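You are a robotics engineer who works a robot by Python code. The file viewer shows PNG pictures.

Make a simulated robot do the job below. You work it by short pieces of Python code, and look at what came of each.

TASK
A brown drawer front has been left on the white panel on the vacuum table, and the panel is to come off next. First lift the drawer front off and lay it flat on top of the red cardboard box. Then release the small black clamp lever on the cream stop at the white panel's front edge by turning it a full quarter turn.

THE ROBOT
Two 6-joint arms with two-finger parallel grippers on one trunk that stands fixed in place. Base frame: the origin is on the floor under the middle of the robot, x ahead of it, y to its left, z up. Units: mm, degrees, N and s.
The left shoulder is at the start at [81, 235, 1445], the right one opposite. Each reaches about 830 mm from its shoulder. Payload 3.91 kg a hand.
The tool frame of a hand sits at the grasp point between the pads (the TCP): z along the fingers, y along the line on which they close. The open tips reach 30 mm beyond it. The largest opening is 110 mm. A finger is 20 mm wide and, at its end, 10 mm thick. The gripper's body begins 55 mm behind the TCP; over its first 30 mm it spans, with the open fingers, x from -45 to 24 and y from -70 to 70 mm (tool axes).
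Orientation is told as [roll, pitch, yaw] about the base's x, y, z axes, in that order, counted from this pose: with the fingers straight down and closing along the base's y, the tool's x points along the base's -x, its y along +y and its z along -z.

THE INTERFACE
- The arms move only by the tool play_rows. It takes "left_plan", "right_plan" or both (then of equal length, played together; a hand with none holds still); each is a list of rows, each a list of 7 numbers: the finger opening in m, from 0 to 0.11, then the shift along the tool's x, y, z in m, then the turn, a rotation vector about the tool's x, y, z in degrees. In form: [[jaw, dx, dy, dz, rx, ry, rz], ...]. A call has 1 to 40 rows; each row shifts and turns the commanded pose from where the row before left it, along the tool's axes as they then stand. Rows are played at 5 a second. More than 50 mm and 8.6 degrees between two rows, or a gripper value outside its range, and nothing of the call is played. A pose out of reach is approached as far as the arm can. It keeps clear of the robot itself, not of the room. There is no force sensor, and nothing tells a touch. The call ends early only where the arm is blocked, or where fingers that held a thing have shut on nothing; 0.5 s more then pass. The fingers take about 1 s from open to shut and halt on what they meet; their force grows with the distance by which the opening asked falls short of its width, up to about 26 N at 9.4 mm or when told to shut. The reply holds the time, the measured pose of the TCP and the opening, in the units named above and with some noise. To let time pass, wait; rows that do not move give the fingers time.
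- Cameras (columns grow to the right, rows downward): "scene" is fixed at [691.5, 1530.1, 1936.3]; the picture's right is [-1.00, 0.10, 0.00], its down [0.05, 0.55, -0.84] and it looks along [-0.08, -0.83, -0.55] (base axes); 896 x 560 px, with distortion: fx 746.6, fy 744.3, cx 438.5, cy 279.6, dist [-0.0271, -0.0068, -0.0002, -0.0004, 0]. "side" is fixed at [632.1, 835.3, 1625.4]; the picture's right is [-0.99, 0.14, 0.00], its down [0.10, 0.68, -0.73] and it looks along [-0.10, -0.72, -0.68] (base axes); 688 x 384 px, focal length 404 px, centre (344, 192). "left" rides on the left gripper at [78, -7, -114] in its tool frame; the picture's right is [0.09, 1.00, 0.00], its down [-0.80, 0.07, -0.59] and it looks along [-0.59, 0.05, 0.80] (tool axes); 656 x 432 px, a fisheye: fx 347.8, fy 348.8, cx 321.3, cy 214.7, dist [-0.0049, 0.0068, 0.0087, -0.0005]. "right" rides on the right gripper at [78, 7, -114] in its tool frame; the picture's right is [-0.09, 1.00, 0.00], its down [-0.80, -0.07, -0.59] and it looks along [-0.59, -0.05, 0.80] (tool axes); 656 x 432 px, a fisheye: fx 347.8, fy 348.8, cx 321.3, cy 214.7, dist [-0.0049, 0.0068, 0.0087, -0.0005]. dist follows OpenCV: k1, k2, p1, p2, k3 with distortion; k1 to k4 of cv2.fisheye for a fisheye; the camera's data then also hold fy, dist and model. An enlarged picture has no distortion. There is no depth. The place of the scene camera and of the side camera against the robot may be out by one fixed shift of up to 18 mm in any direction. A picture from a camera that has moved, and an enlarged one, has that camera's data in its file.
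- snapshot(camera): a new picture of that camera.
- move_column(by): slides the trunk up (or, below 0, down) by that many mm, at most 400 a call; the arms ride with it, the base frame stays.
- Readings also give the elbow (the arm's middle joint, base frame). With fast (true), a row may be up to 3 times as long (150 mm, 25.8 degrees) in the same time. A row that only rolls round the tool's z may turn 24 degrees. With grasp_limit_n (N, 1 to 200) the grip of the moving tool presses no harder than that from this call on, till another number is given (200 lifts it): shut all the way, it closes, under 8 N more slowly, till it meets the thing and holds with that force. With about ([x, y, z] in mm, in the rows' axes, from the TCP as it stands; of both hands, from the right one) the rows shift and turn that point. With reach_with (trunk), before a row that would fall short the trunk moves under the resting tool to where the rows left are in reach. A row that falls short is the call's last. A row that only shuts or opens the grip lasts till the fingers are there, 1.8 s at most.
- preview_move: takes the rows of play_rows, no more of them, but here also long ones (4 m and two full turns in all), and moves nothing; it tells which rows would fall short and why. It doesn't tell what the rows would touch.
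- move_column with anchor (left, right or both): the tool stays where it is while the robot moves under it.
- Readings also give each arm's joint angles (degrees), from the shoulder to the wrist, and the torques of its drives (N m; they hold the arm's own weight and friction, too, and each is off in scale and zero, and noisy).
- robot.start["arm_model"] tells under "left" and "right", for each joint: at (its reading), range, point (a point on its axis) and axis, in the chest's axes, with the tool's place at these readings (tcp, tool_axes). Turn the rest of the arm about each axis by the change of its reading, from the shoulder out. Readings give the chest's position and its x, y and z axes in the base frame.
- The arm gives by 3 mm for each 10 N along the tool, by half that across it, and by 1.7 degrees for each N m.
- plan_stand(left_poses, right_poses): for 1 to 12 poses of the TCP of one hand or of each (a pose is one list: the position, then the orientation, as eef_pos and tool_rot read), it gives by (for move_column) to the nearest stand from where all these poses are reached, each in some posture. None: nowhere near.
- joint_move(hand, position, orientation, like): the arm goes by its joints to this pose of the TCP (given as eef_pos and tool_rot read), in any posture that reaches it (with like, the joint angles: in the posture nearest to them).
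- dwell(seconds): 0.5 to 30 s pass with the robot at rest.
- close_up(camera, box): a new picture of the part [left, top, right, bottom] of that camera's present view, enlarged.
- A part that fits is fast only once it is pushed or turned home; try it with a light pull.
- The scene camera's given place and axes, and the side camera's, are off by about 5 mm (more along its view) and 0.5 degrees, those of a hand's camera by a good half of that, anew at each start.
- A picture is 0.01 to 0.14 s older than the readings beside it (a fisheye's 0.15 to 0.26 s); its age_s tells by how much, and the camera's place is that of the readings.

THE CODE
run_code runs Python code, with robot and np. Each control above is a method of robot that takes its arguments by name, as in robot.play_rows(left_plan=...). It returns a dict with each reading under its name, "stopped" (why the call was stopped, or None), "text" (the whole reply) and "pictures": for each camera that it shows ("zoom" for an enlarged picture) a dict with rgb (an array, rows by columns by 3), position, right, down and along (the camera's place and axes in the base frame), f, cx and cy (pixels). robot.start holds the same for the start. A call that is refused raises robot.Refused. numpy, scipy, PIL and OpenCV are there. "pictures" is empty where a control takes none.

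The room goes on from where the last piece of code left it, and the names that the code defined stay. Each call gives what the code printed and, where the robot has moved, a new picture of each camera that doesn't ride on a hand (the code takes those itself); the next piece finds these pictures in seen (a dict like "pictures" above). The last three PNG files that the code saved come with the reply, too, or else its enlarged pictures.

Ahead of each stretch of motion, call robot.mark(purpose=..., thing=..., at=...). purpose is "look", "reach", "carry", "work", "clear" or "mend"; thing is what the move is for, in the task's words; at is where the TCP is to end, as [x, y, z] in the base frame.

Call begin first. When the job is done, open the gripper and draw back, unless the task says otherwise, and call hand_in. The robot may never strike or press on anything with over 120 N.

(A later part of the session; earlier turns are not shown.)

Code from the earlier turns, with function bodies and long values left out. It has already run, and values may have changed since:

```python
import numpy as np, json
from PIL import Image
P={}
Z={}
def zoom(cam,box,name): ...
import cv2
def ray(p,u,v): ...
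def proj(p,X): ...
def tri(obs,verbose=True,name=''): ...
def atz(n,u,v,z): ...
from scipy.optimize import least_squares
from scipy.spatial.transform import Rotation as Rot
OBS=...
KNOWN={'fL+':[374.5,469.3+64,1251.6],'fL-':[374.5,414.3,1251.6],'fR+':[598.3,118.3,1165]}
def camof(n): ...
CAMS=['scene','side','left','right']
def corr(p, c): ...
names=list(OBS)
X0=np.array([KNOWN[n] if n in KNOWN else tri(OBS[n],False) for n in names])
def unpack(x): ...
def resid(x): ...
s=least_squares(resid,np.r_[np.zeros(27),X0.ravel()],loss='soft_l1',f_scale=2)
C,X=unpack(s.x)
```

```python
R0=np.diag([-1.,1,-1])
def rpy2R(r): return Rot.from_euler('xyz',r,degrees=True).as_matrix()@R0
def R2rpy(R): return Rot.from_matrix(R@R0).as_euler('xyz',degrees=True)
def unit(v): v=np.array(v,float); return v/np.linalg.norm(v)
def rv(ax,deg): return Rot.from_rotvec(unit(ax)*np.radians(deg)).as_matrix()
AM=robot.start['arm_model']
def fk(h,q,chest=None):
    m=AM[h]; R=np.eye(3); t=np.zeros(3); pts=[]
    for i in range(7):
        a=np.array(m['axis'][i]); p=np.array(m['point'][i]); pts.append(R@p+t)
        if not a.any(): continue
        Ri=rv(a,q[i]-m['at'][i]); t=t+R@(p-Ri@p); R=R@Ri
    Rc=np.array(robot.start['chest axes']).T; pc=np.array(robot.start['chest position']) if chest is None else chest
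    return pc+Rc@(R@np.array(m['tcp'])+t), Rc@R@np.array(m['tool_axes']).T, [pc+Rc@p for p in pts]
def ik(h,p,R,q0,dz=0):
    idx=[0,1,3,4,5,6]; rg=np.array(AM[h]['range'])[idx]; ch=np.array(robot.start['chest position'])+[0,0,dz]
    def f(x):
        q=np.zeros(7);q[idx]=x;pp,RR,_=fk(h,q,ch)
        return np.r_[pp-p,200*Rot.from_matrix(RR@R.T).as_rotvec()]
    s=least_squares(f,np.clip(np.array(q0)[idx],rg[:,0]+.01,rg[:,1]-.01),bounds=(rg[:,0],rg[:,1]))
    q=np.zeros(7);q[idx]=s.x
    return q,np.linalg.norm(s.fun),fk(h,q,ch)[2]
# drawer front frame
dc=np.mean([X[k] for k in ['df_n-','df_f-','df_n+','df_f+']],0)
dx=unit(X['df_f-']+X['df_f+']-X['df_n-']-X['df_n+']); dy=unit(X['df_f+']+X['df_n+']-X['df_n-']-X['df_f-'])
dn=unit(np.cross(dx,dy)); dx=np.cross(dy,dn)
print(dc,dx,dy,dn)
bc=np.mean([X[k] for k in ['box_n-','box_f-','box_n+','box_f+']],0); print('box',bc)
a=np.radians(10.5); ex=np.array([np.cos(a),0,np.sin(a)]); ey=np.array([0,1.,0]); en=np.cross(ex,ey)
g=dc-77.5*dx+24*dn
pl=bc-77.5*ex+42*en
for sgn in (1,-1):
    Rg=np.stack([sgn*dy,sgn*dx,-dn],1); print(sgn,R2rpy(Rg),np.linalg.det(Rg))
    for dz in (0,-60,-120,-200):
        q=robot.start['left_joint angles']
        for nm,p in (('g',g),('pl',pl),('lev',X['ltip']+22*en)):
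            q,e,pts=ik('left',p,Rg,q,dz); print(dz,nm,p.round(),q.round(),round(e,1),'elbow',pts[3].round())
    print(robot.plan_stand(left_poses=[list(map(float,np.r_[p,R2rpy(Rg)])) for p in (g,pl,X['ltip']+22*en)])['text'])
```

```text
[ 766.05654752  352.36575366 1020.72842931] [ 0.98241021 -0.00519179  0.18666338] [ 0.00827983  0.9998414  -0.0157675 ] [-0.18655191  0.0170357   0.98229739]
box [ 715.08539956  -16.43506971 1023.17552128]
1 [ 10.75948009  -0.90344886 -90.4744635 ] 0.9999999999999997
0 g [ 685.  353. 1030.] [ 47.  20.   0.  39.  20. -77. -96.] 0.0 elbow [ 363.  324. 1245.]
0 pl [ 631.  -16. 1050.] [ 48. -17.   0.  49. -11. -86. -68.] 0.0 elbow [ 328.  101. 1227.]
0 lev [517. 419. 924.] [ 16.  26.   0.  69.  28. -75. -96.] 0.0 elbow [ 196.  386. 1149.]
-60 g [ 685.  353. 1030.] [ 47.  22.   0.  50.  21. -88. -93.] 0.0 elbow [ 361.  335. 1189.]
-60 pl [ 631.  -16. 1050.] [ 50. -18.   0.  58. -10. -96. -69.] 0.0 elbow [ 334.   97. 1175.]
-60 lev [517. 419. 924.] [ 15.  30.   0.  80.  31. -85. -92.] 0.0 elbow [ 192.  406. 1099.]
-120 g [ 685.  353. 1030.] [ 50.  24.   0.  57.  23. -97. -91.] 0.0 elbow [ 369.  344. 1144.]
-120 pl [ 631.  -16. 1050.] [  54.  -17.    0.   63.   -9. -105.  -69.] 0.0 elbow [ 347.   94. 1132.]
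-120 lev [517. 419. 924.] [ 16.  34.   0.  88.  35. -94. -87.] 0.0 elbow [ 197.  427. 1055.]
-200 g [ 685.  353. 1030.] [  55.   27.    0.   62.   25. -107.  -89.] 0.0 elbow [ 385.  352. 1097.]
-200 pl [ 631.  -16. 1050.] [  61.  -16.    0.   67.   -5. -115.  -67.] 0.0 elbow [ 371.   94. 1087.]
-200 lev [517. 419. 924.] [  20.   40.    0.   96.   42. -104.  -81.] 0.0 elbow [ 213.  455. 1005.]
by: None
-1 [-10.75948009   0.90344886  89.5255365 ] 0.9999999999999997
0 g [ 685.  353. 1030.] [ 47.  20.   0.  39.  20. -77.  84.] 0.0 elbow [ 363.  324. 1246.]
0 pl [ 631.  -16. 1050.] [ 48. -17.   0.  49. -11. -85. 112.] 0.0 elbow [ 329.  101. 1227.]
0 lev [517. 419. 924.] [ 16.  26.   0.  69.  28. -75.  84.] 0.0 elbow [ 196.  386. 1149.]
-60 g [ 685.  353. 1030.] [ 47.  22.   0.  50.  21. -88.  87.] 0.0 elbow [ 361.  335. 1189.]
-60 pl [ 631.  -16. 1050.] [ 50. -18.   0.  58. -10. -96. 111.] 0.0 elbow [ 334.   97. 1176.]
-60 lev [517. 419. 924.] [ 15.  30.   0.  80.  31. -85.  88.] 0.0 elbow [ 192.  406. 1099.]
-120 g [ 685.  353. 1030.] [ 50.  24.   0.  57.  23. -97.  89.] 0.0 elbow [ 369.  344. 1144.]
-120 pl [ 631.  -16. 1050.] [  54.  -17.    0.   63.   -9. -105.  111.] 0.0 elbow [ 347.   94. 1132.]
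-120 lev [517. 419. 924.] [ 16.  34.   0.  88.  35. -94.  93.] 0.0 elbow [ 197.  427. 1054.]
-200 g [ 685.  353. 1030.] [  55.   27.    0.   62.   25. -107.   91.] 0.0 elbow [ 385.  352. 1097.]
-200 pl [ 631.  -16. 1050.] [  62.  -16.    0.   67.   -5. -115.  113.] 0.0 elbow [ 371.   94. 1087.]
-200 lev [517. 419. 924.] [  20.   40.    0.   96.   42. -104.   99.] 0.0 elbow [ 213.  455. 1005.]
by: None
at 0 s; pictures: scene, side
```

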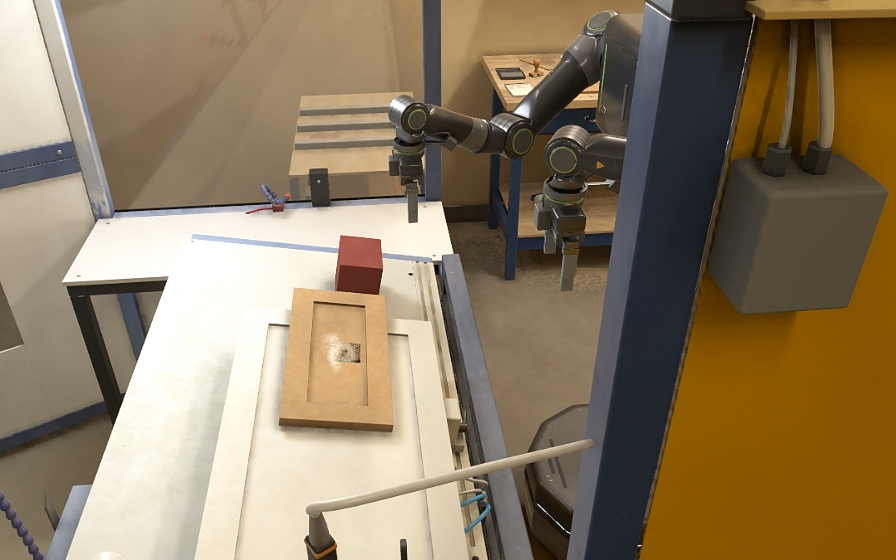

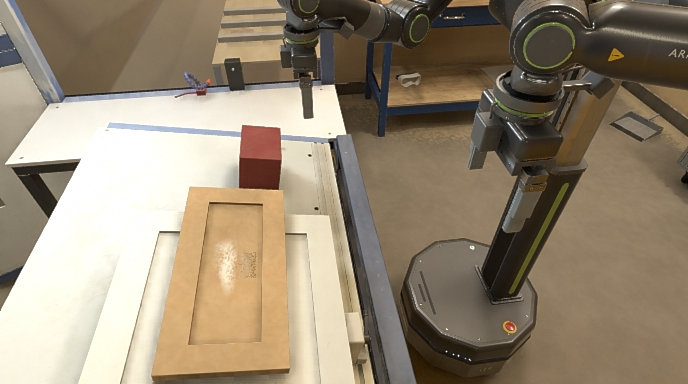

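```python
def pose6(p,R): return list(map(float,np.r_[p,R2rpy(R)]))
def rows_from(p,R,poses):
    rows=[]
    for w,p2,R2 in poses:
        rows.append([float(w)/1000]+list(map(float,R.T@(p2-p)/1000))+list(map(float,np.degrees(Rot.from_matrix(R.T@R2).as_rotvec()))))
        p,R=p2,R2
    return rows
CMD={h:(110.,np.array(robot.start[h+'_eef_pos'],float),rpy2R(robot.start[h+'_tool_rot'])) for h in ('left','right')}
for sgn in (1,-1):
    Rg=np.stack([sgn*dy,sgn*dx,-dn],1)
    for p in (g,pl,X['ltip']+22*en):
        print(sgn,p.round(),robot.plan_stand(left_poses=[pose6(p,Rg)])['text'])
    r=robot.preview_move(left_plan=rows_from(*CMD['left'][1:],[(70,g+60*dn,Rg),(70,g,Rg),(70,g+50*dn,Rg),(70,pl+20*dn,Rg),(70,pl,Rg)]))
    print(r['text'])
```

```text
1 [ 685.  353. 1030.] by: -200.0
1 [ 631.  -16. 1050.] by: None
1 [517. 419. 924.] by: -100.0
left hand would fall short: row 1, 4, 5 (row 1: joint 5 at its end (1 is at the shoulder); short by 297.0 mm and 71.0 degrees; no clear posture reaches the last pose from here; with reach_with the robot looks for a place from which the rows are in reach)
-1 [ 685.  353. 1030.] by: -200.0
-1 [ 631.  -16. 1050.] by: None
-1 [517. 419. 924.] by: -100.0
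left hand would fall short: row 1, 4, 5 (row 1: joint 5 at its end (1 is at the shoulder); short by 262.0 mm and 62.0 degrees; no clear posture reaches the last pose from here; with reach_with the robot looks for a place from which the rows are in reach)
at 0 s; pictures: scene, side
```

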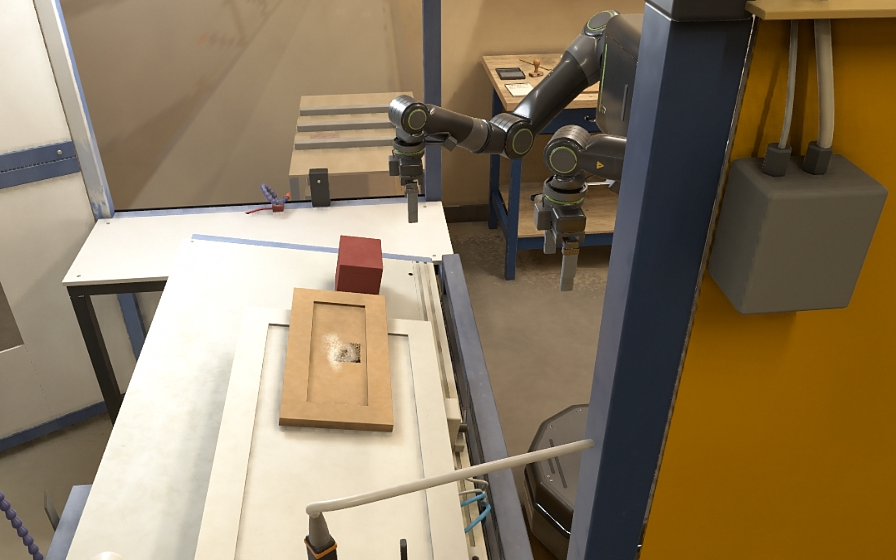

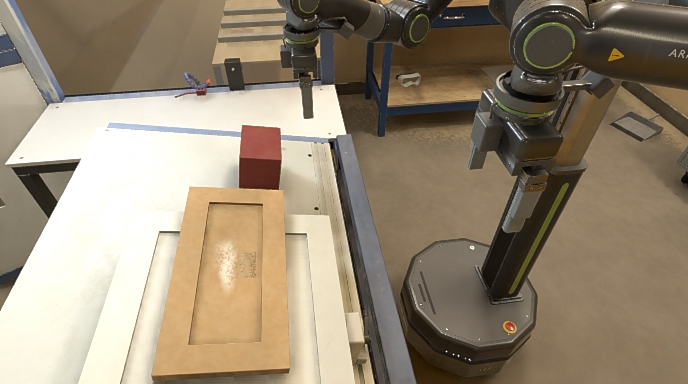

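```python
from scipy.spatial.transform import Slerp
def slerp(Ra,Rb,t): return Ra@Rot.from_rotvec(t*Rot.from_matrix(Ra.T@Rb).as_rotvec()).as_matrix()
Rg=np.stack([-dy,-dx,-dn],1)
q=robot.start['left_joint angles']; p0,Rs=CMD['left'][1:]
for t in np.linspace(0,1,16):
    p=p0+(g+60*dn-p0)*t; q,e,pts=ik('left',p,slerp(Rs,Rg,t),q); print(round(t,2),p.round(),q.round(),round(e,1),pts[3].round())
pr,Rr=CMD['right'][1:]
for tgt in ([450,-330,1195],[400,-300,1150],[480,-250,1180]):
    print(tgt,robot.preview_move(right_plan=rows_from(pr,Rr,[(110,np.array(tgt,float),Rr)]))['text'], ik('right',np.array(tgt,float),Rr,robot.start['right_joint angles'])[:2])
    print(robot.plan_stand(left_poses=[pose6(pl,Rg)],right_poses=[pose6(tgt,Rr)])['text'])
# mirrored test
M=np.diag([1.,-1,1])
print('right at pl',robot.plan_stand(right_poses=[pose6(pl,Rg)])['text'], robot.plan_stand(right_poses=[pose6(M@pl+[0,0,20],Rg)])['text'])
```

```text
0.0 [ 374.  469. 1282.] [  5.  91.   0. 116.  93. -94.  27.] 0.0 [ 108.  584. 1452.]
0.07 [ 394.  462. 1269.] [  12.   79.    0.  114.   85. -104.   34.] 0.0 [ 135.  576. 1384.]
0.13 [ 414.  454. 1256.] [  17.   70.    0.  112.   79. -110.   39.] 0.0 [ 160.  561. 1342.]
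0.2 [ 434.  446. 1243.] [  20.   64.    0.  109.   73. -114.   43.] 0.0 [ 181.  543. 1310.]
0.27 [ 454.  439. 1230.] [  22.   59.    0.  107.   68. -115.   46.] 2.0 [ 198.  527. 1288.]
0.33 [ 474.  431. 1217.] [  23.   54.    0.  104.   63. -115.   50.] 4.4 [ 212.  510. 1269.]
0.4 [ 494.  423. 1204.] [  25.   49.    0.  101.   57. -115.   53.] 5.0 [ 228.  491. 1253.]
0.47 [ 514.  416. 1192.] [  27.   45.    0.   97.   52. -115.   56.] 3.4 [ 244.  471. 1241.]
0.53 [ 534.  408. 1179.] [  30.   41.    0.   93.   46. -115.   59.] 0.0 [ 261.  450. 1231.]
0.6 [ 554.  400. 1166.] [  31.   37.    0.   89.   41. -113.   62.] 0.0 [ 274.  432. 1225.]
0.67 [ 574.  393. 1153.] [  33.   34.    0.   85.   37. -110.   66.] 0.0 [ 286.  416. 1221.]
0.73 [ 594.  385. 1140.] [  35.   32.    0.   80.   33. -107.   70.] 0.0 [ 298.  399. 1220.]
0.8 [ 614.  377. 1127.] [  37.   29.    0.   75.   30. -104.   74.] 0.0 [ 311.  384. 1220.]
0.87 [ 634.  370. 1114.] [  39.   27.    0.   69.   27. -100.   78.] 0.0 [ 323.  369. 1223.]
0.93 [ 654.  362. 1102.] [ 42.  25.   0.  62.  24. -95.  83.] 0.0 [ 337.  354. 1229.]
1.0 [ 674.  354. 1089.] [ 45.  23.   0.  55.  22. -90.  88.] 0.0 [ 351.  340. 1238.]
[450, -330, 1195] right hand would fall short: row 1 (row 1: joint 5 at its end (1 is at the shoulder); short by 411.0 mm and 0.0 degrees; no clear posture reaches the last pose from here; it does with the tool turned by [11.0, -11.0, 0.0] degrees about the base axes; with reach_with the robot looks for a place from which the rows are in reach) (array([  18.06940119,   44.29228551,    0.        ,  118.15925305,
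         59.59567803, -115.        ,   30.71431682]), np.float64(42.373060798556665))
by: None
[400, -300, 1150] right hand would fall short: row 1 (row 1: joint 5 at its end (1 is at the shoulder); short by 408.0 mm and 0.0 degrees; no clear posture reaches the last pose from here; it does with the tool turned by [11.0, -11.0, 0.0] degrees about the base axes; with reach_with the robot looks for a place from which the rows are in reach) (array([   8.55653655,   37.80909497,    0.        ,  125.99702846,
         52.38974539, -115.        ,   30.60938166]), np.float64(42.00462609371748))
by: None
[480, -250, 1180] right hand would fall short: row 1 (row 1: joint 5 at its end (1 is at the shoulder); short by 326.0 mm and 0.0 degrees; no clear posture reaches the last pose from here; it does with the tool turned by [30.0, 0.0, 0.0] degrees about the base axes; with reach_with the robot looks for a place from which the rows are in reach) (array([  20.89006399,   26.49633811,    0.        ,  114.80181713,
         43.97520209, -115.        ,   25.25480107]), np.float64(69.46267368210786))
by: None
right at pl by: -100.0 by: -100.0
at 0 s; pictures: scene, side
```

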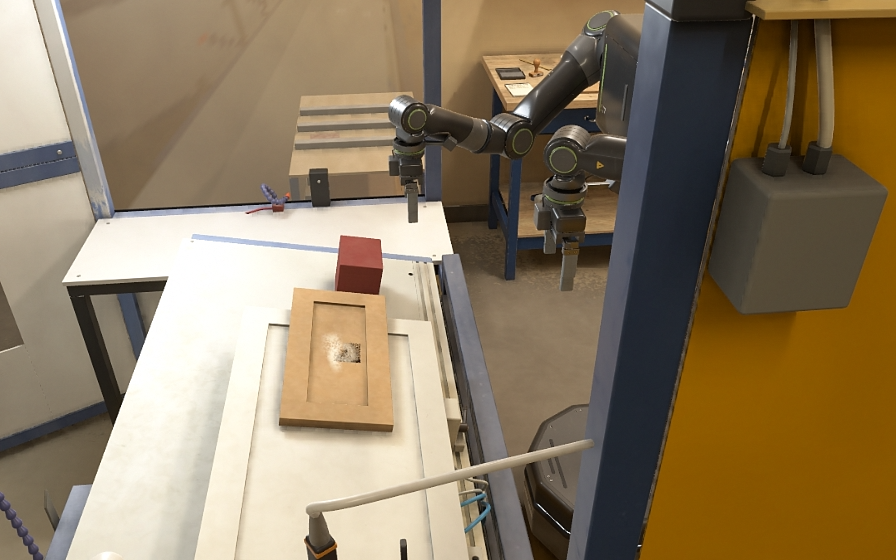

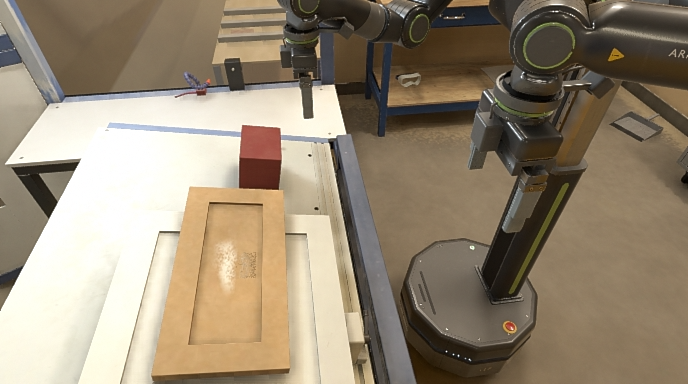

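```python
Z['sc0']=robot.start['pictures']['scene'];Z['sd0']=robot.start['pictures']['side'];Z['l0']=P['left'];Z['r0']=P['right']
ZR=dict(Z)
for n in list(Z): Z[n]=corr(ZR[n],C[camof(n)])
def zoom(cam,box,name):
    r=robot.close_up(camera=cam,box=box)
    p=r['pictures']['zoom']; ZR[name]=p; Z[name]=corr(p,C[cam])
    Image.fromarray(p['rgb']).save(name+'.png'); return Z[name]
def snap(cam,name):
    p=robot.snapshot(camera=cam)['pictures'][cam]; ZR[name]=p; Z[name]=corr(p,C[cam])
    Image.fromarray(p['rgb']).save(name+'.png'); return Z[name]
tri([('sc0',441,201),('sd0',333,84)],name='post')
tri([('sc5',729,159),('sd4',621,70)],name='rail end inner')
tri([('sc5',828,154),('sd4',670,68)],name='rail end outer')
def smooth(t): return t*t*(3-2*t)
def jpath(h,q0,q1,w0,w1,N,pose0,pose1):
    # joint-space path, blended so that it starts and ends on the exact poses
    pa,Ra,_=fk(h,q0); pb,Rb,_=fk(h,q1); out=[]
    for i in range(1,N+1):
        t=smooth(i/N); p,R,_=fk(h,np.array(q0)*(1-t)+np.array(q1)*t)
        p=p+(pose0[0]-pa)*(1-t)+(pose1[0]-pb)*t
        R=R@slerp(Ra.T@pose0[1],Rb.T@pose1[1],t)
        out.append((w0+(w1-w0)*min(1,2*t),p,R))
    return out
pre=g+45*dn
qL,e,_=ik('left',pre,Rg,[45,23,0,55,22,-90,88])
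qR=np.array([18,25,0,105,25,-95,27.]); pR,RR,pts=fk('right',qR); print(pR,R2rpy(RR),pts[3])
N=18
LP=jpath('left',robot.start['left_joint angles'],qL,70,70,N,CMD['left'][1:],(pre,Rg))
RP=jpath('right',robot.start['right_joint angles'],qR,110,110,N,CMD['right'][1:],(pR,RR))
for l,r_ in zip(LP,RP): print(l[1].round(),R2rpy(l[2]).round(),r_[1].round(),R2rpy(r_[2]).round())
lr=rows_from(*CMD['left'][1:],LP); rr=rows_from(*CMD['right'][1:],RP)
for x in (lr,rr): x=np.array(x); print(np.linalg.norm(x[:,1:4],axis=1).max(),np.linalg.norm(x[:,4:],axis=1).max())
print(robot.preview_move(left_plan=lr,right_plan=rr)['text'])
```

```text
post [ 436.  -845.3  720.5] [1.4 1.4]
rail end inner [ 495.2 -249.7  859.1] [0.4 0.4]
rail end outer [ 451.  -233.9  868.2] [0. 0.]
[ 548.15530497 -327.38847683 1113.40306632] [  9.28542402 -24.4229551  -18.11586713] [ 210.50732274 -377.05083935 1150.76775081]
[ 378.  471. 1281.] [-0. -1.  1.] [ 600.   51. 1193.] [ 0. -0. -0.]
[ 390.  477. 1280.] [-1. -3.  4.] [ 604.   41. 1189.] [ 1. -1. -1.]
[ 407.  486. 1277.] [-2. -6.  9.] [ 610.   24. 1182.] [ 2. -1. -3.]
[ 428.  498. 1273.] [-3. -9. 15.] [ 616.    2. 1174.] [ 4. -2. -5.]
[ 452.  510. 1266.] [ -6. -11.  22.] [ 622.  -24. 1164.] [ 5. -3. -7.]
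[ 477.  522. 1256.] [ -9. -13.  31.] [ 627.  -55. 1153.] [ 7. -5. -9.]
[ 503.  532. 1242.] [-13. -14.  40.] [ 629.  -89. 1142.] [  8.  -7. -12.]
[ 530.  536. 1224.] [-16. -13.  49.] [ 628. -124. 1133.] [  9.  -9. -14.]
[ 556.  534. 1202.] [-19. -11.  58.] [ 624. -159. 1124.] [ 10. -11. -16.]
[ 580.  524. 1179.] [-20.  -8.  65.] [ 617. -193. 1118.] [ 10. -13. -18.]
[ 604.  506. 1155.] [-20.  -5.  72.] [ 608. -224. 1113.] [ 11. -15. -19.]
[ 624.  482. 1133.] [-19.  -3.  77.] [ 597. -252. 1111.] [ 11. -17. -19.]
[ 642.  454. 1114.] [-17.  -1.  81.] [ 585. -276. 1110.] [ 11. -19. -20.]
[ 655.  424. 1099.] [-15.   0.  85.] [ 574. -295. 1110.] [ 10. -21. -19.]
[ 665.  397. 1087.] [-13.   1.  87.] [ 563. -309. 1111.] [ 10. -23. -19.]
[ 672.  374. 1080.] [-12.   1.  88.] [ 555. -319. 1112.] [ 10. -24. -19.]
[ 676.  359. 1075.] [-11.   1.  89.] [ 550. -325. 1113.] [  9. -24. -18.]
[ 677.  354. 1074.] [-11.   1.  90.] [ 548. -327. 1113.] [  9. -24. -18.]
0.03875016140879053 9.1199026268893
0.036513552709986234 3.143328193539578
every row is in reach
at 0 s; pictures: scene, side
```

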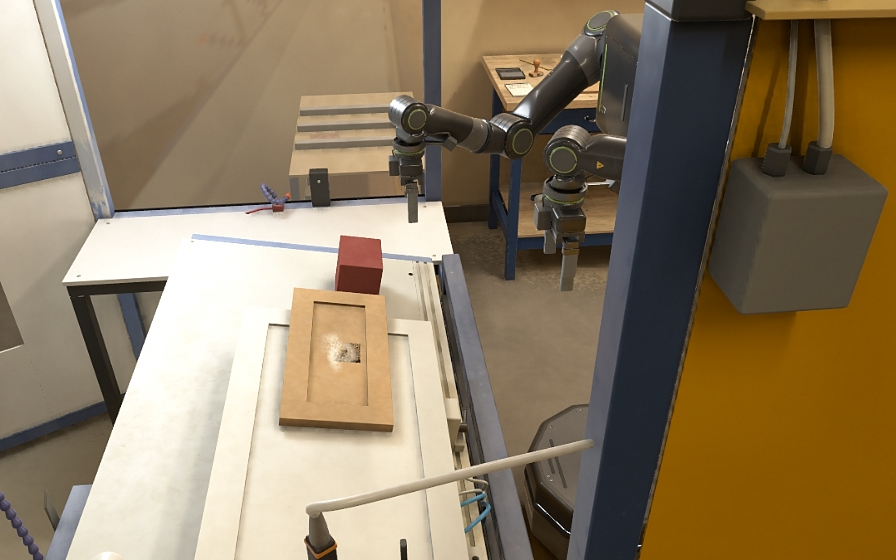

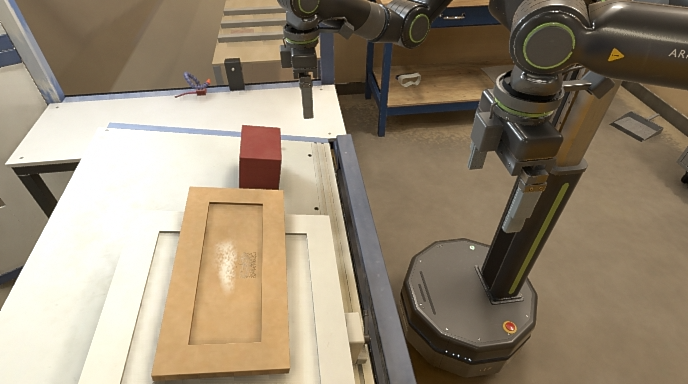

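```python
N=18
p0,Rs=CMD['left'][1:]
LP=[];RP=[]
pR=np.array([540,-320,1125.]); RR=rpy2R([0,-22,0])
for i in range(1,N+1):
    t=smooth(i/N)
    LP.append((110-40*min(1,2*t),p0+(pre-p0)*t,rv([0,1,0],-45*t*(1-t)**2)@slerp(Rs,Rg,t)))
    RP.append((110,pr+(pR-pr)*t,slerp(Rr,RR,1-(1-t)**2)))
for h,PP in (('left',LP),('right',RP)):
    q=robot.start[h+'_joint angles']; o=[]
    for w,p,R in PP:
        q,e,_=ik(h,p,R,q); o.append((round(q[5]),round(e,1)))
    print(h,o)
lr=rows_from(*CMD['left'][1:],LP); rr=rows_from(*CMD['right'][1:],RP)
for x in (lr,rr): x=np.array(x); print(np.linalg.norm(x[:,1:4],axis=1).max(),np.linalg.norm(x[:,4:],axis=1).max())
ext=[(70,g,Rg),(70,g+55*dn,Rg),(70,pl+20*dn,Rg),(70,pl,Rg),(70,pl+50*dn,Rg)]
print(robot.preview_move(left_plan=rows_from(*CMD['left'][1:],LP+ext),right_plan=rows_from(*CMD['right'][1:],RP+[RP[-1]]*len(ext)))['text'])
```

```text
left [(-94, np.float64(0.0)), (-96, np.float64(0.0)), (-99, np.float64(0.0)), (-101, np.float64(0.0)), (-104, np.float64(0.0)), (-106, np.float64(0.0)), (-108, np.float64(0.0)), (-109, np.float64(0.0)), (-109, np.float64(0.0)), (-108, np.float64(0.0)), (-106, np.float64(0.0)), (-103, np.float64(0.0)), (-100, np.float64(0.0)), (-97, np.float64(0.0)), (-93, np.float64(0.0)), (-90, np.float64(0.0)), (-88, np.float64(0.0)), (-87, np.float64(0.0))]
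right [(-114, np.float64(0.0)), (-115, np.float64(0.5)), (-115, np.float64(3.4)), (-115, np.float64(5.5)), (-115, np.float64(6.1)), (-115, np.float64(5.4)), (-115, np.float64(4.0)), (-115, np.float64(2.1)), (-115, np.float64(0.0)), (-114, np.float64(0.0)), (-113, np.float64(0.0)), (-111, np.float64(0.0)), (-110, np.float64(0.0)), (-108, np.float64(0.0)), (-106, np.float64(0.0)), (-104, np.float64(0.0)), (-103, np.float64(0.0)), (-103, np.float64(0.0))]
0.03191875098746581 7.455600112896893
0.03197009226110755 2.401349193471498
left hand would fall short: row 23 (row 23: the arm would meet the robot's body; short by 27.0 mm and 0.0 degrees; no clear posture reaches the last pose from here; with reach_with the robot looks for a place from which the rows are in reach)
right hand would fall short: row 2, 3, 4, 5, 6, 7, 8, 9, 10, 11, 12, 13, 14 (row 2: joint 5 at its end (1 is at the shoulder); short by 10.0 mm and 1.0 degrees; another posture of the arm reaches the last pose; with reach_with the robot looks for a place from which the rows are in reach)
at 0 s; pictures: scene, side
```

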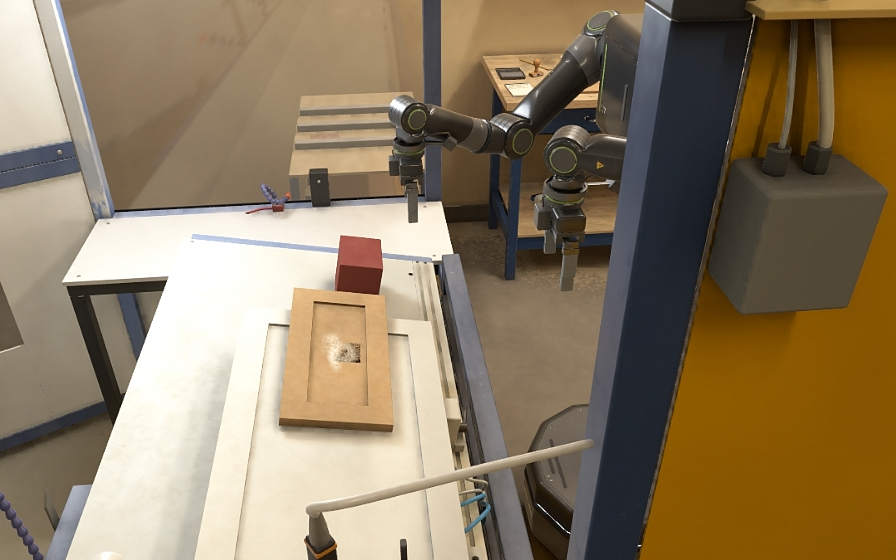

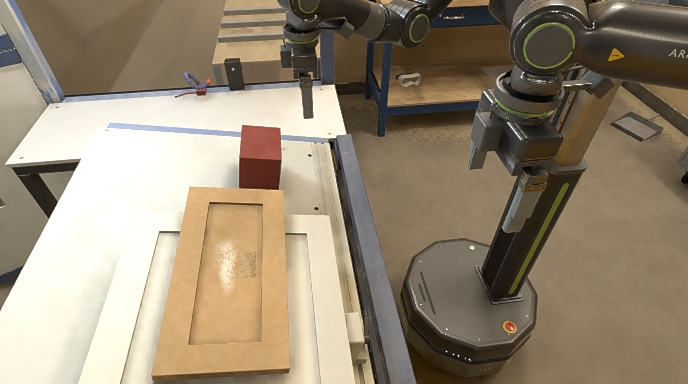

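```python
Rm=M@Rg@np.diag([1,-1,1.])
print(R2rpy(Rm))
print(robot.preview_move(right_plan=rows_from(*CMD['right'][1:],[(70,M@(pl+50*dn),Rm),(70,M@pl,Rm),(70,M@(pl+[0,-15,60]),Rm)]))['text'])
qR=np.array([18,25,0,105,25,-97,35.]); pR,RR,pts=fk('right',qR); print(pR,R2rpy(RR))
RP=jpath('right',robot.start['right_joint angles'],qR,110,110,N,CMD['right'][1:],(pR,RR))
print(robot.preview_move(left_plan=rows_from(*CMD['left'][1:],LP),right_plan=rows_from(*CMD['right'][1:],RP))['text'])
```

```text
[ 10.75948009   0.90344886 -89.5255365 ]
every row is in reach
[ 542.26712262 -328.61191905 1110.62369013] [ 11.44532246 -21.29010167 -26.32001112]
every row is in reach
at 0 s; pictures: scene, side
```

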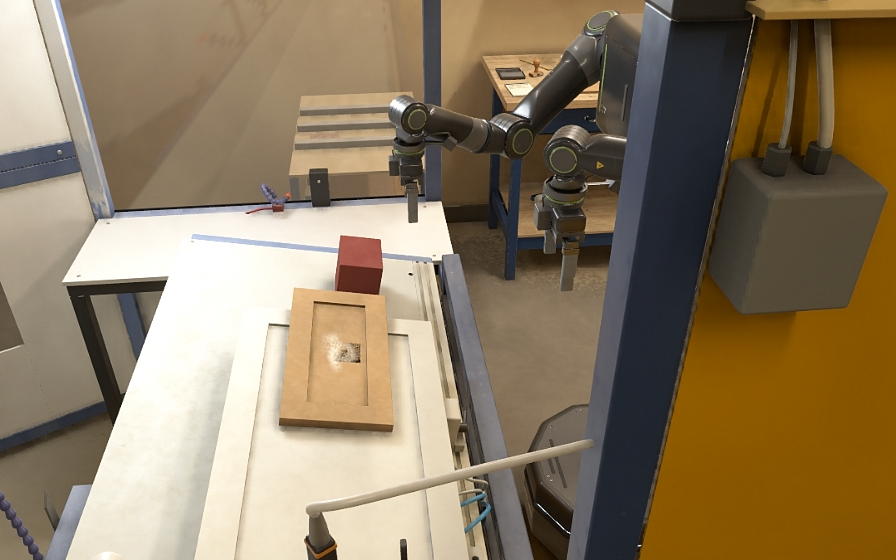

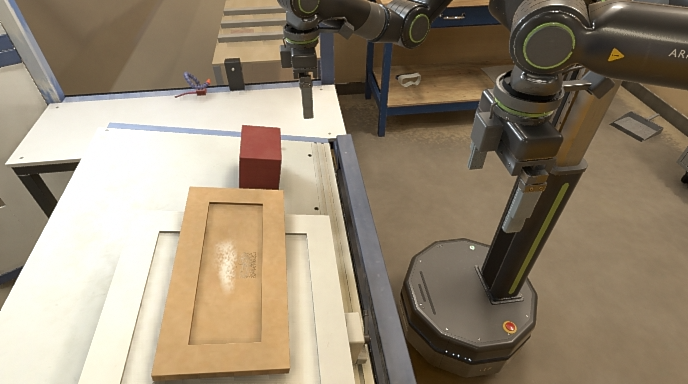

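```python
LOG=[]
def play(L=None,Rr_=None,**kw):
    args=dict(kw)
    if L: args['left_plan']=rows_from(*CMD['left'][1:],L)
    if Rr_: args['right_plan']=rows_from(*CMD['right'][1:],Rr_)
    r=robot.play_rows(**args); LOG.append(r)
    if L: CMD['left']=L[-1]
    if Rr_: CMD['right']=Rr_[-1]
    print(r['text']); print('stopped',r['stopped'],'cmd',CMD['left'][1].round(1),R2rpy(CMD['left'][2]).round(1))
    return r
robot.mark(purpose='reach',thing='brown drawer front',at=[float(v) for v in g])
r=play(LP,RP)
snap('left','l5'); zoom('side',[200,200,340,300],'sd6'); zoom('scene',[320,300,440,390],'sc8')
```

```text
t: 4.8
left_eef_pos: [673.4, 354.0, 1073.8]
left_tool_rot: [-10.8, 0.5, 89.3]
left_width: 69.9
left_joint angles: [43.2, 22.2, 0.0, 55.9, 21.5, -89.3, 87.5]
left_joint torques: [17.51, 7.43, -0.05, 6.43, 0.13, 0.13, 0.03]
left_elbow: [344.1, 339.4, 1228.6]
right_eef_pos: [538.5, -331.3, 1113.6]
right_tool_rot: [11.6, -21.0, -26.5]
right_width: 110.3
right_joint angles: [17.1, 26.2, 0.0, 106.9, 26.4, -97.7, 36.2]
right_joint torques: [7.85, 7.56, -0.01, 3.26, -0.03, 0.45, 0.07]
right_elbow: [205.7, -386.5, 1149.7]
left joints allow a turn about the tool's z of: [260.0, -80.0]
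right joints allow a turn about the tool's z of: [130.0, -200.0]
trunk travel left (down, up): [-940.0, 0.0]
chest position: [6.6, -0.4, 1444.3]
chest axes: [[1.0, 0.0, -0.0043], [0.0, 1.0, 0.0], [0.0043, 0.0, 1.0]]
stopped None cmd [ 677.   353.9 1074. ] [-10.8   0.9  89.5]
at 5 s; pictures: scene, side, l5.png, sd6.png, sc8.png
```

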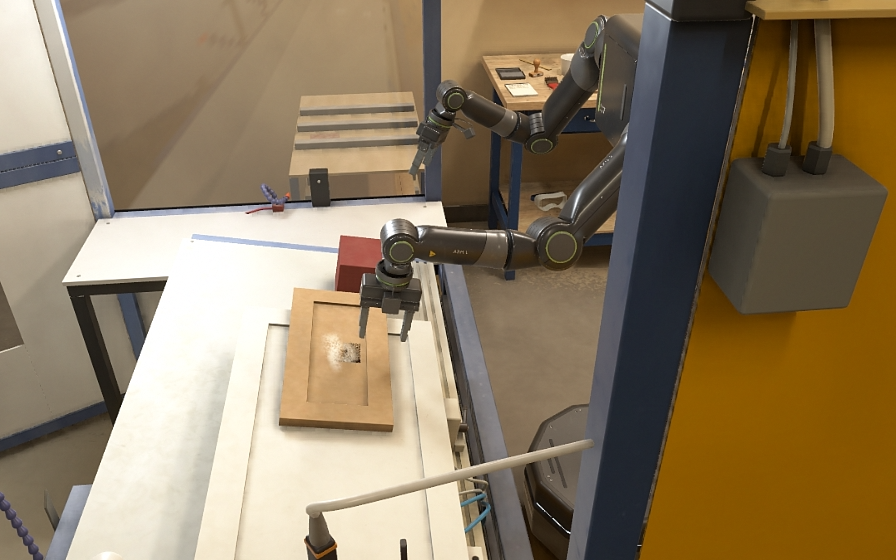

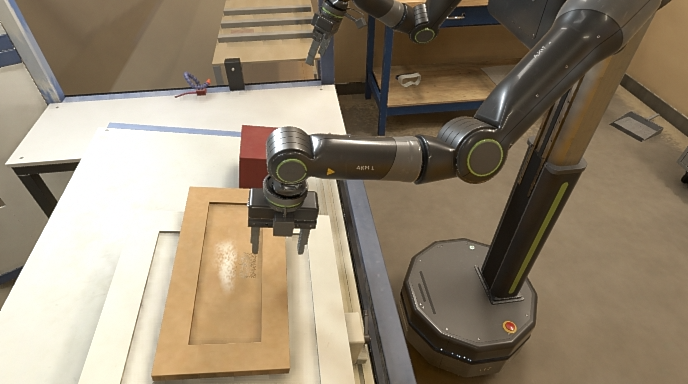

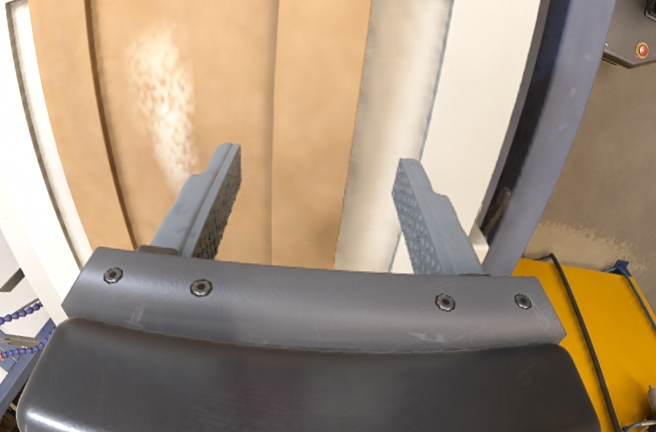

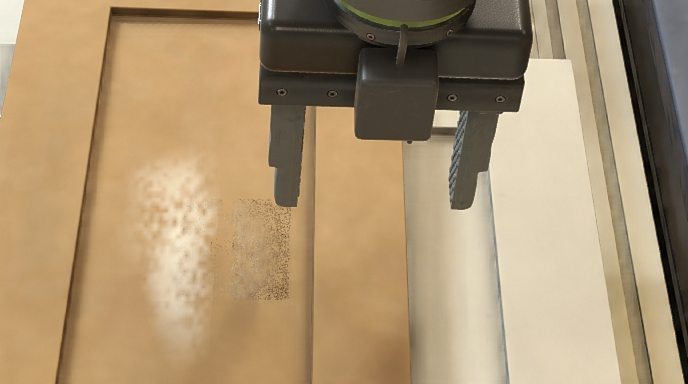

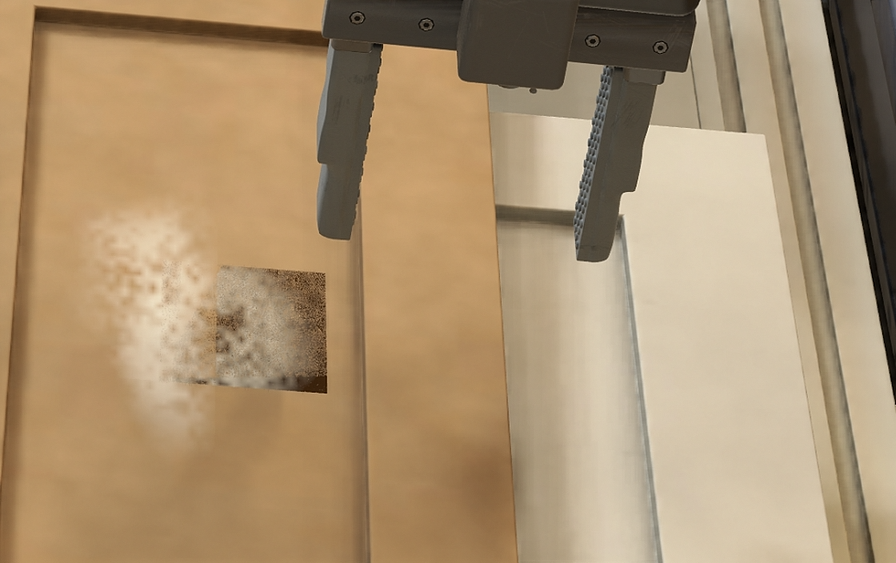

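```python
r=robot.snapshot(camera='left'); print(r['text'])
def meas(r,h='left'): return np.array(r[h+'_eef_pos'],float),rpy2R(r[h+'_tool_rot']),r[h+'_width']
pm,Rm,wm=meas(LOG[-1])
for s_ in (-1,1):
    print('model tip',(pm+Rm@[-10,s_*wm/2,30]).round(1), proj(Z['sc8'],pm+Rm@[-10,s_*wm/2,30]).round(1), proj(Z['sd6'],pm+Rm@[-10,s_*wm/2,30]).round(1))
tri([('sc8',350,240),('sd6',297,207)]);tri([('sc8',577,260),('sd6',451,209)])
def overlay(name,segs,out,col=(0,255,0)):
    im=Z[name]['rgb'].copy()
    for A_,B_ in segs:
        pts=proj(Z[name],np.linspace(A_,B_,max(3,int(np.linalg.norm(np.array(A_)-B_)/3))))
        for u,v in pts:
            if 0<=u<im.shape[1] and 0<=v<im.shape[0]: cv2.circle(im,(int(round(u)),int(round(v))),1,col,-1)
    Image.fromarray(im).save(out)
zoom('left',[200,40,450,270],'l6')
segs=[(X['df_n-'],X['df_n+']),(X['dfi_n-'],X['dfi_n+']),(X['dfi_f-'],X['dfi_f+']),(X['df_f-'],X['df_f+'])]
segs+=[(pm+Rm@[-10,s_*wm/2,30],pm+Rm@[10,s_*wm/2,30]) for s_ in (-1,1)]
overlay('l5',segs,'o1.png');overlay('l6',segs,'o2.png')
```

```text
taken
model tip [ 713.5  363.3 1050.8] [[352.4 241.8]] [[298.8 207.9]]
model tip [ 644.8  364.  1037.7] [[573.7 261.5]] [[448.6 210.3]]
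 [ 714.3  363.1 1051.4] [0. 0.]
 [ 643.8  363.1 1037.4] [0. 0.]
at 5 s; pictures: l6.png, o1.png, o2.png
```

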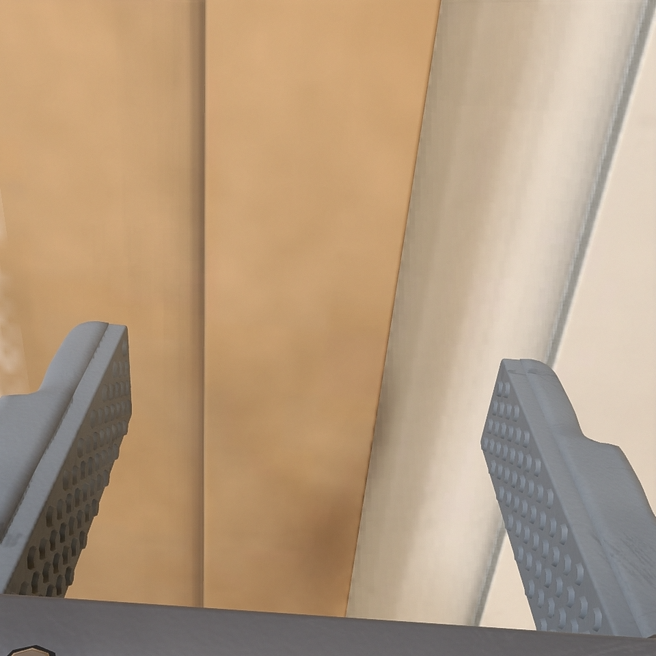

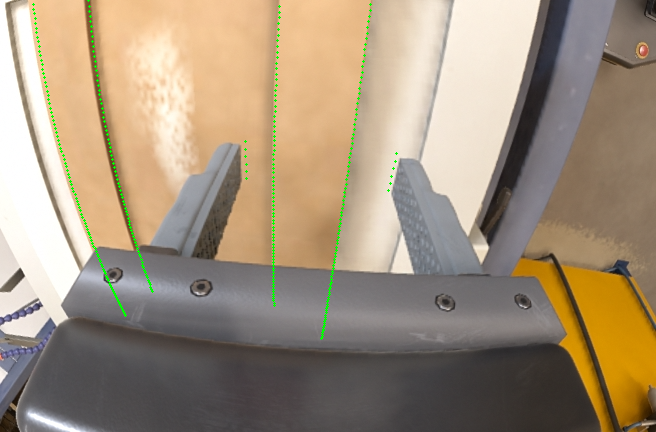

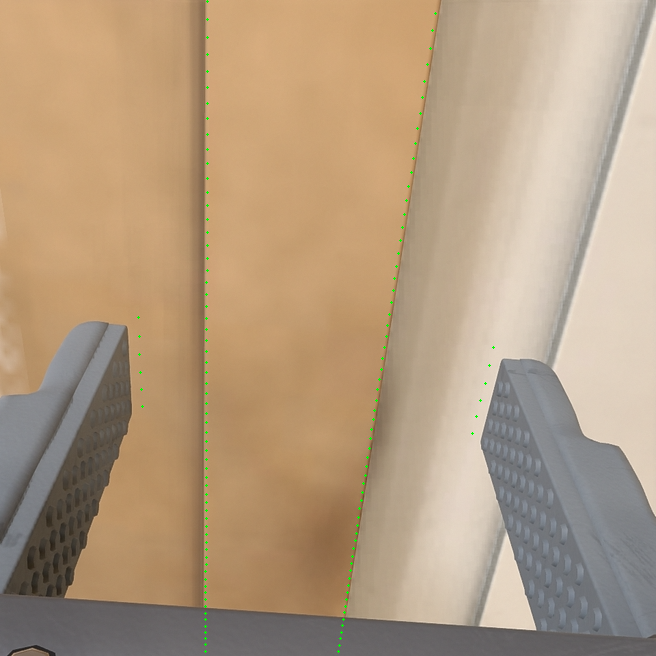

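```python
def line(h,w1,p1,R1,N,ease=smooth):
    w0,p0,R0_=CMD[h]
    return [(w0+(w1-w0)*ease(i/N),p0+(p1-p0)*ease(i/N),slerp(R0_,R1,ease(i/N))) for i in range(1,N+1)]
CMD['left']=(70,pm,slerp(CMD['left'][2],Rm,0.7))
L=line('left',60,g-1.0*dn,Rg,6)
L=[(60,p,R) for w,p,R in L]
r=play(L)
zoom('left',[220,80,420,250],'l7'); zoom('side',[230,240,320,300],'sd7'); zoom('scene',[340,325,420,385],'sc9')
```

```text
t: 6.5
left_eef_pos: [685.4, 352.2, 1030.0]
left_tool_rot: [-10.6, 1.2, 89.2]
left_width: 59.9
left_joint angles: [46.0, 20.6, 0.0, 42.6, 20.8, -79.3, 84.5]
left_joint torques: [17.83, 6.58, 0.42, 6.33, 0.14, 0.27, -0.07]
left_elbow: [354.8, 324.6, 1238.5]
right_eef_pos: [538.6, -331.4, 1113.5]
right_tool_rot: [11.6, -21.0, -26.5]
right_width: 110.3
right_joint angles: [17.1, 26.2, 0.0, 106.9, 26.5, -97.7, 36.2]
right_joint torques: [8.49, 6.98, -0.24, 3.98, 0.02, 0.39, 0.19]
right_elbow: [205.7, -386.5, 1149.7]
left joints allow a turn about the tool's z of: [250.0, -80.0]
trunk travel left (down, up): [-940.0, 0.0]
chest position: [6.9, -0.5, 1444.3]
chest axes: [[1.0, 0.0, -0.0045], [0.0, 1.0, 0.0001], [0.0045, -0.0001, 1.0]]
stopped None cmd [ 685.6  353.2 1028.9] [-10.8   0.9  89.5]
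at 6 s; pictures: scene, side, l7.png, sd7.png, sc9.png
```

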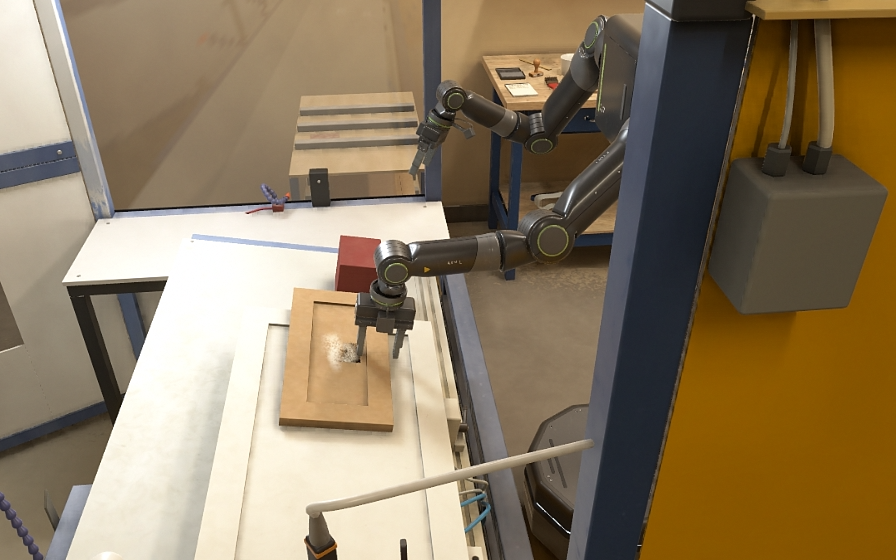

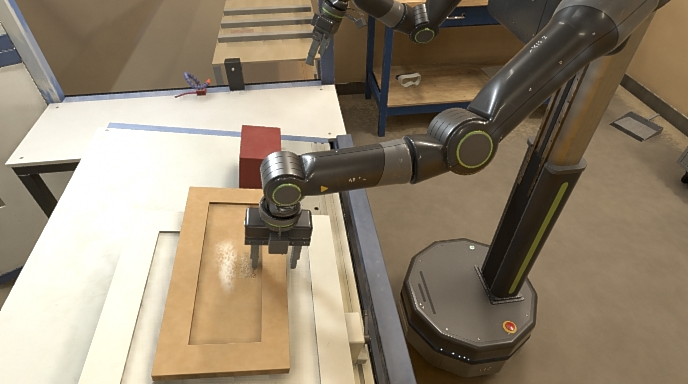

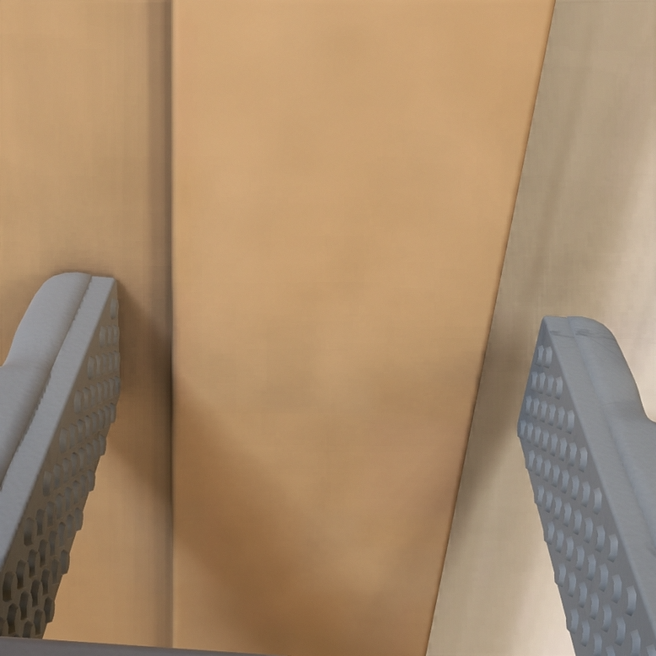

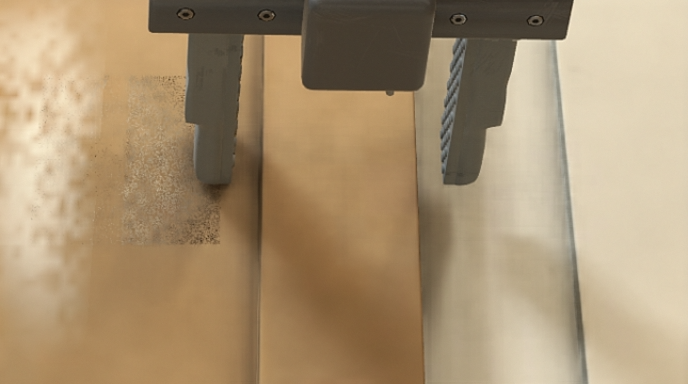

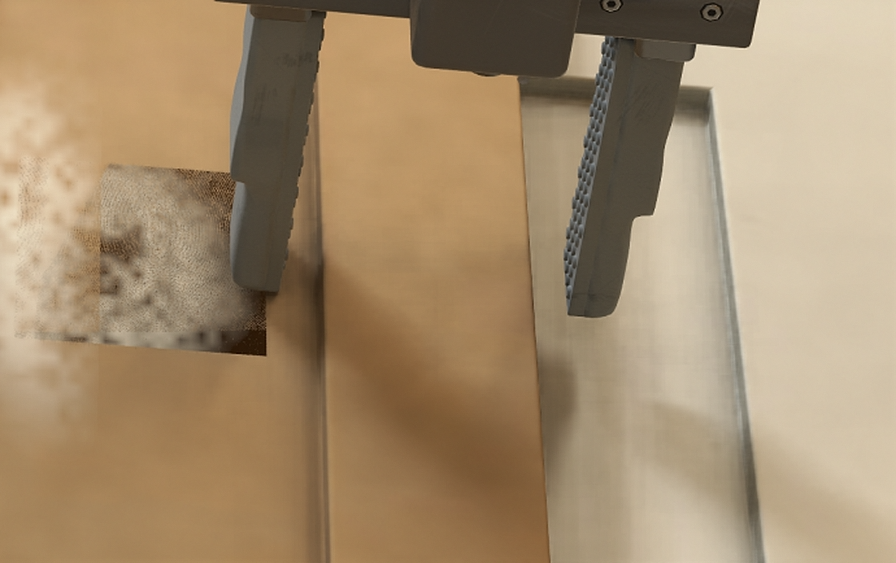

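```python
pg=g-1.8*dn
r=play([(52,pg,Rg),(0,pg,Rg),(0,pg,Rg)])
zoom('left',[220,80,420,250],'l8'); snap('left','l8f'); zoom('scene',[268,365,408,450],'sc10'); zoom('scene',[340,325,420,385],'sc11')
```

```text
t: 8.3
left_eef_pos: [685.2, 352.4, 1029.7]
left_tool_rot: [-10.7, 1.2, 89.5]
left_width: 44.6
left_joint angles: [46.1, 20.5, 0.0, 42.3, 20.7, -78.9, 84.5]
left_joint torques: [18.27, 5.57, -0.06, 5.85, 0.26, 0.35, -0.06]
left_elbow: [360.1, 327.4, 1241.0]
right_eef_pos: [538.3, -331.4, 1113.6]
right_tool_rot: [11.6, -21.0, -26.5]
right_width: 110.3
right_joint angles: [17.2, 26.2, 0.0, 106.7, 26.4, -97.7, 36.1]
right_joint torques: [8.42, 6.64, -0.41, 3.91, -0.04, 0.44, 0.15]
right_elbow: [205.7, -386.5, 1149.7]
left joints allow a turn about the tool's z of: [250.0, -80.0]
trunk travel left (down, up): [-940.0, 0.0]
chest position: [3.8, -1.4, 1445.0]
chest axes: [[1.0, 0.0002, -0.0036], [-0.0002, 1.0, 0.0], [0.0036, 0.0, 1.0]]
stopped None cmd [ 685.8  353.1 1028.1] [-10.8   0.9  89.5]
at 8 s; pictures: scene, side, l8f.png, sc10.png, sc11.png
```

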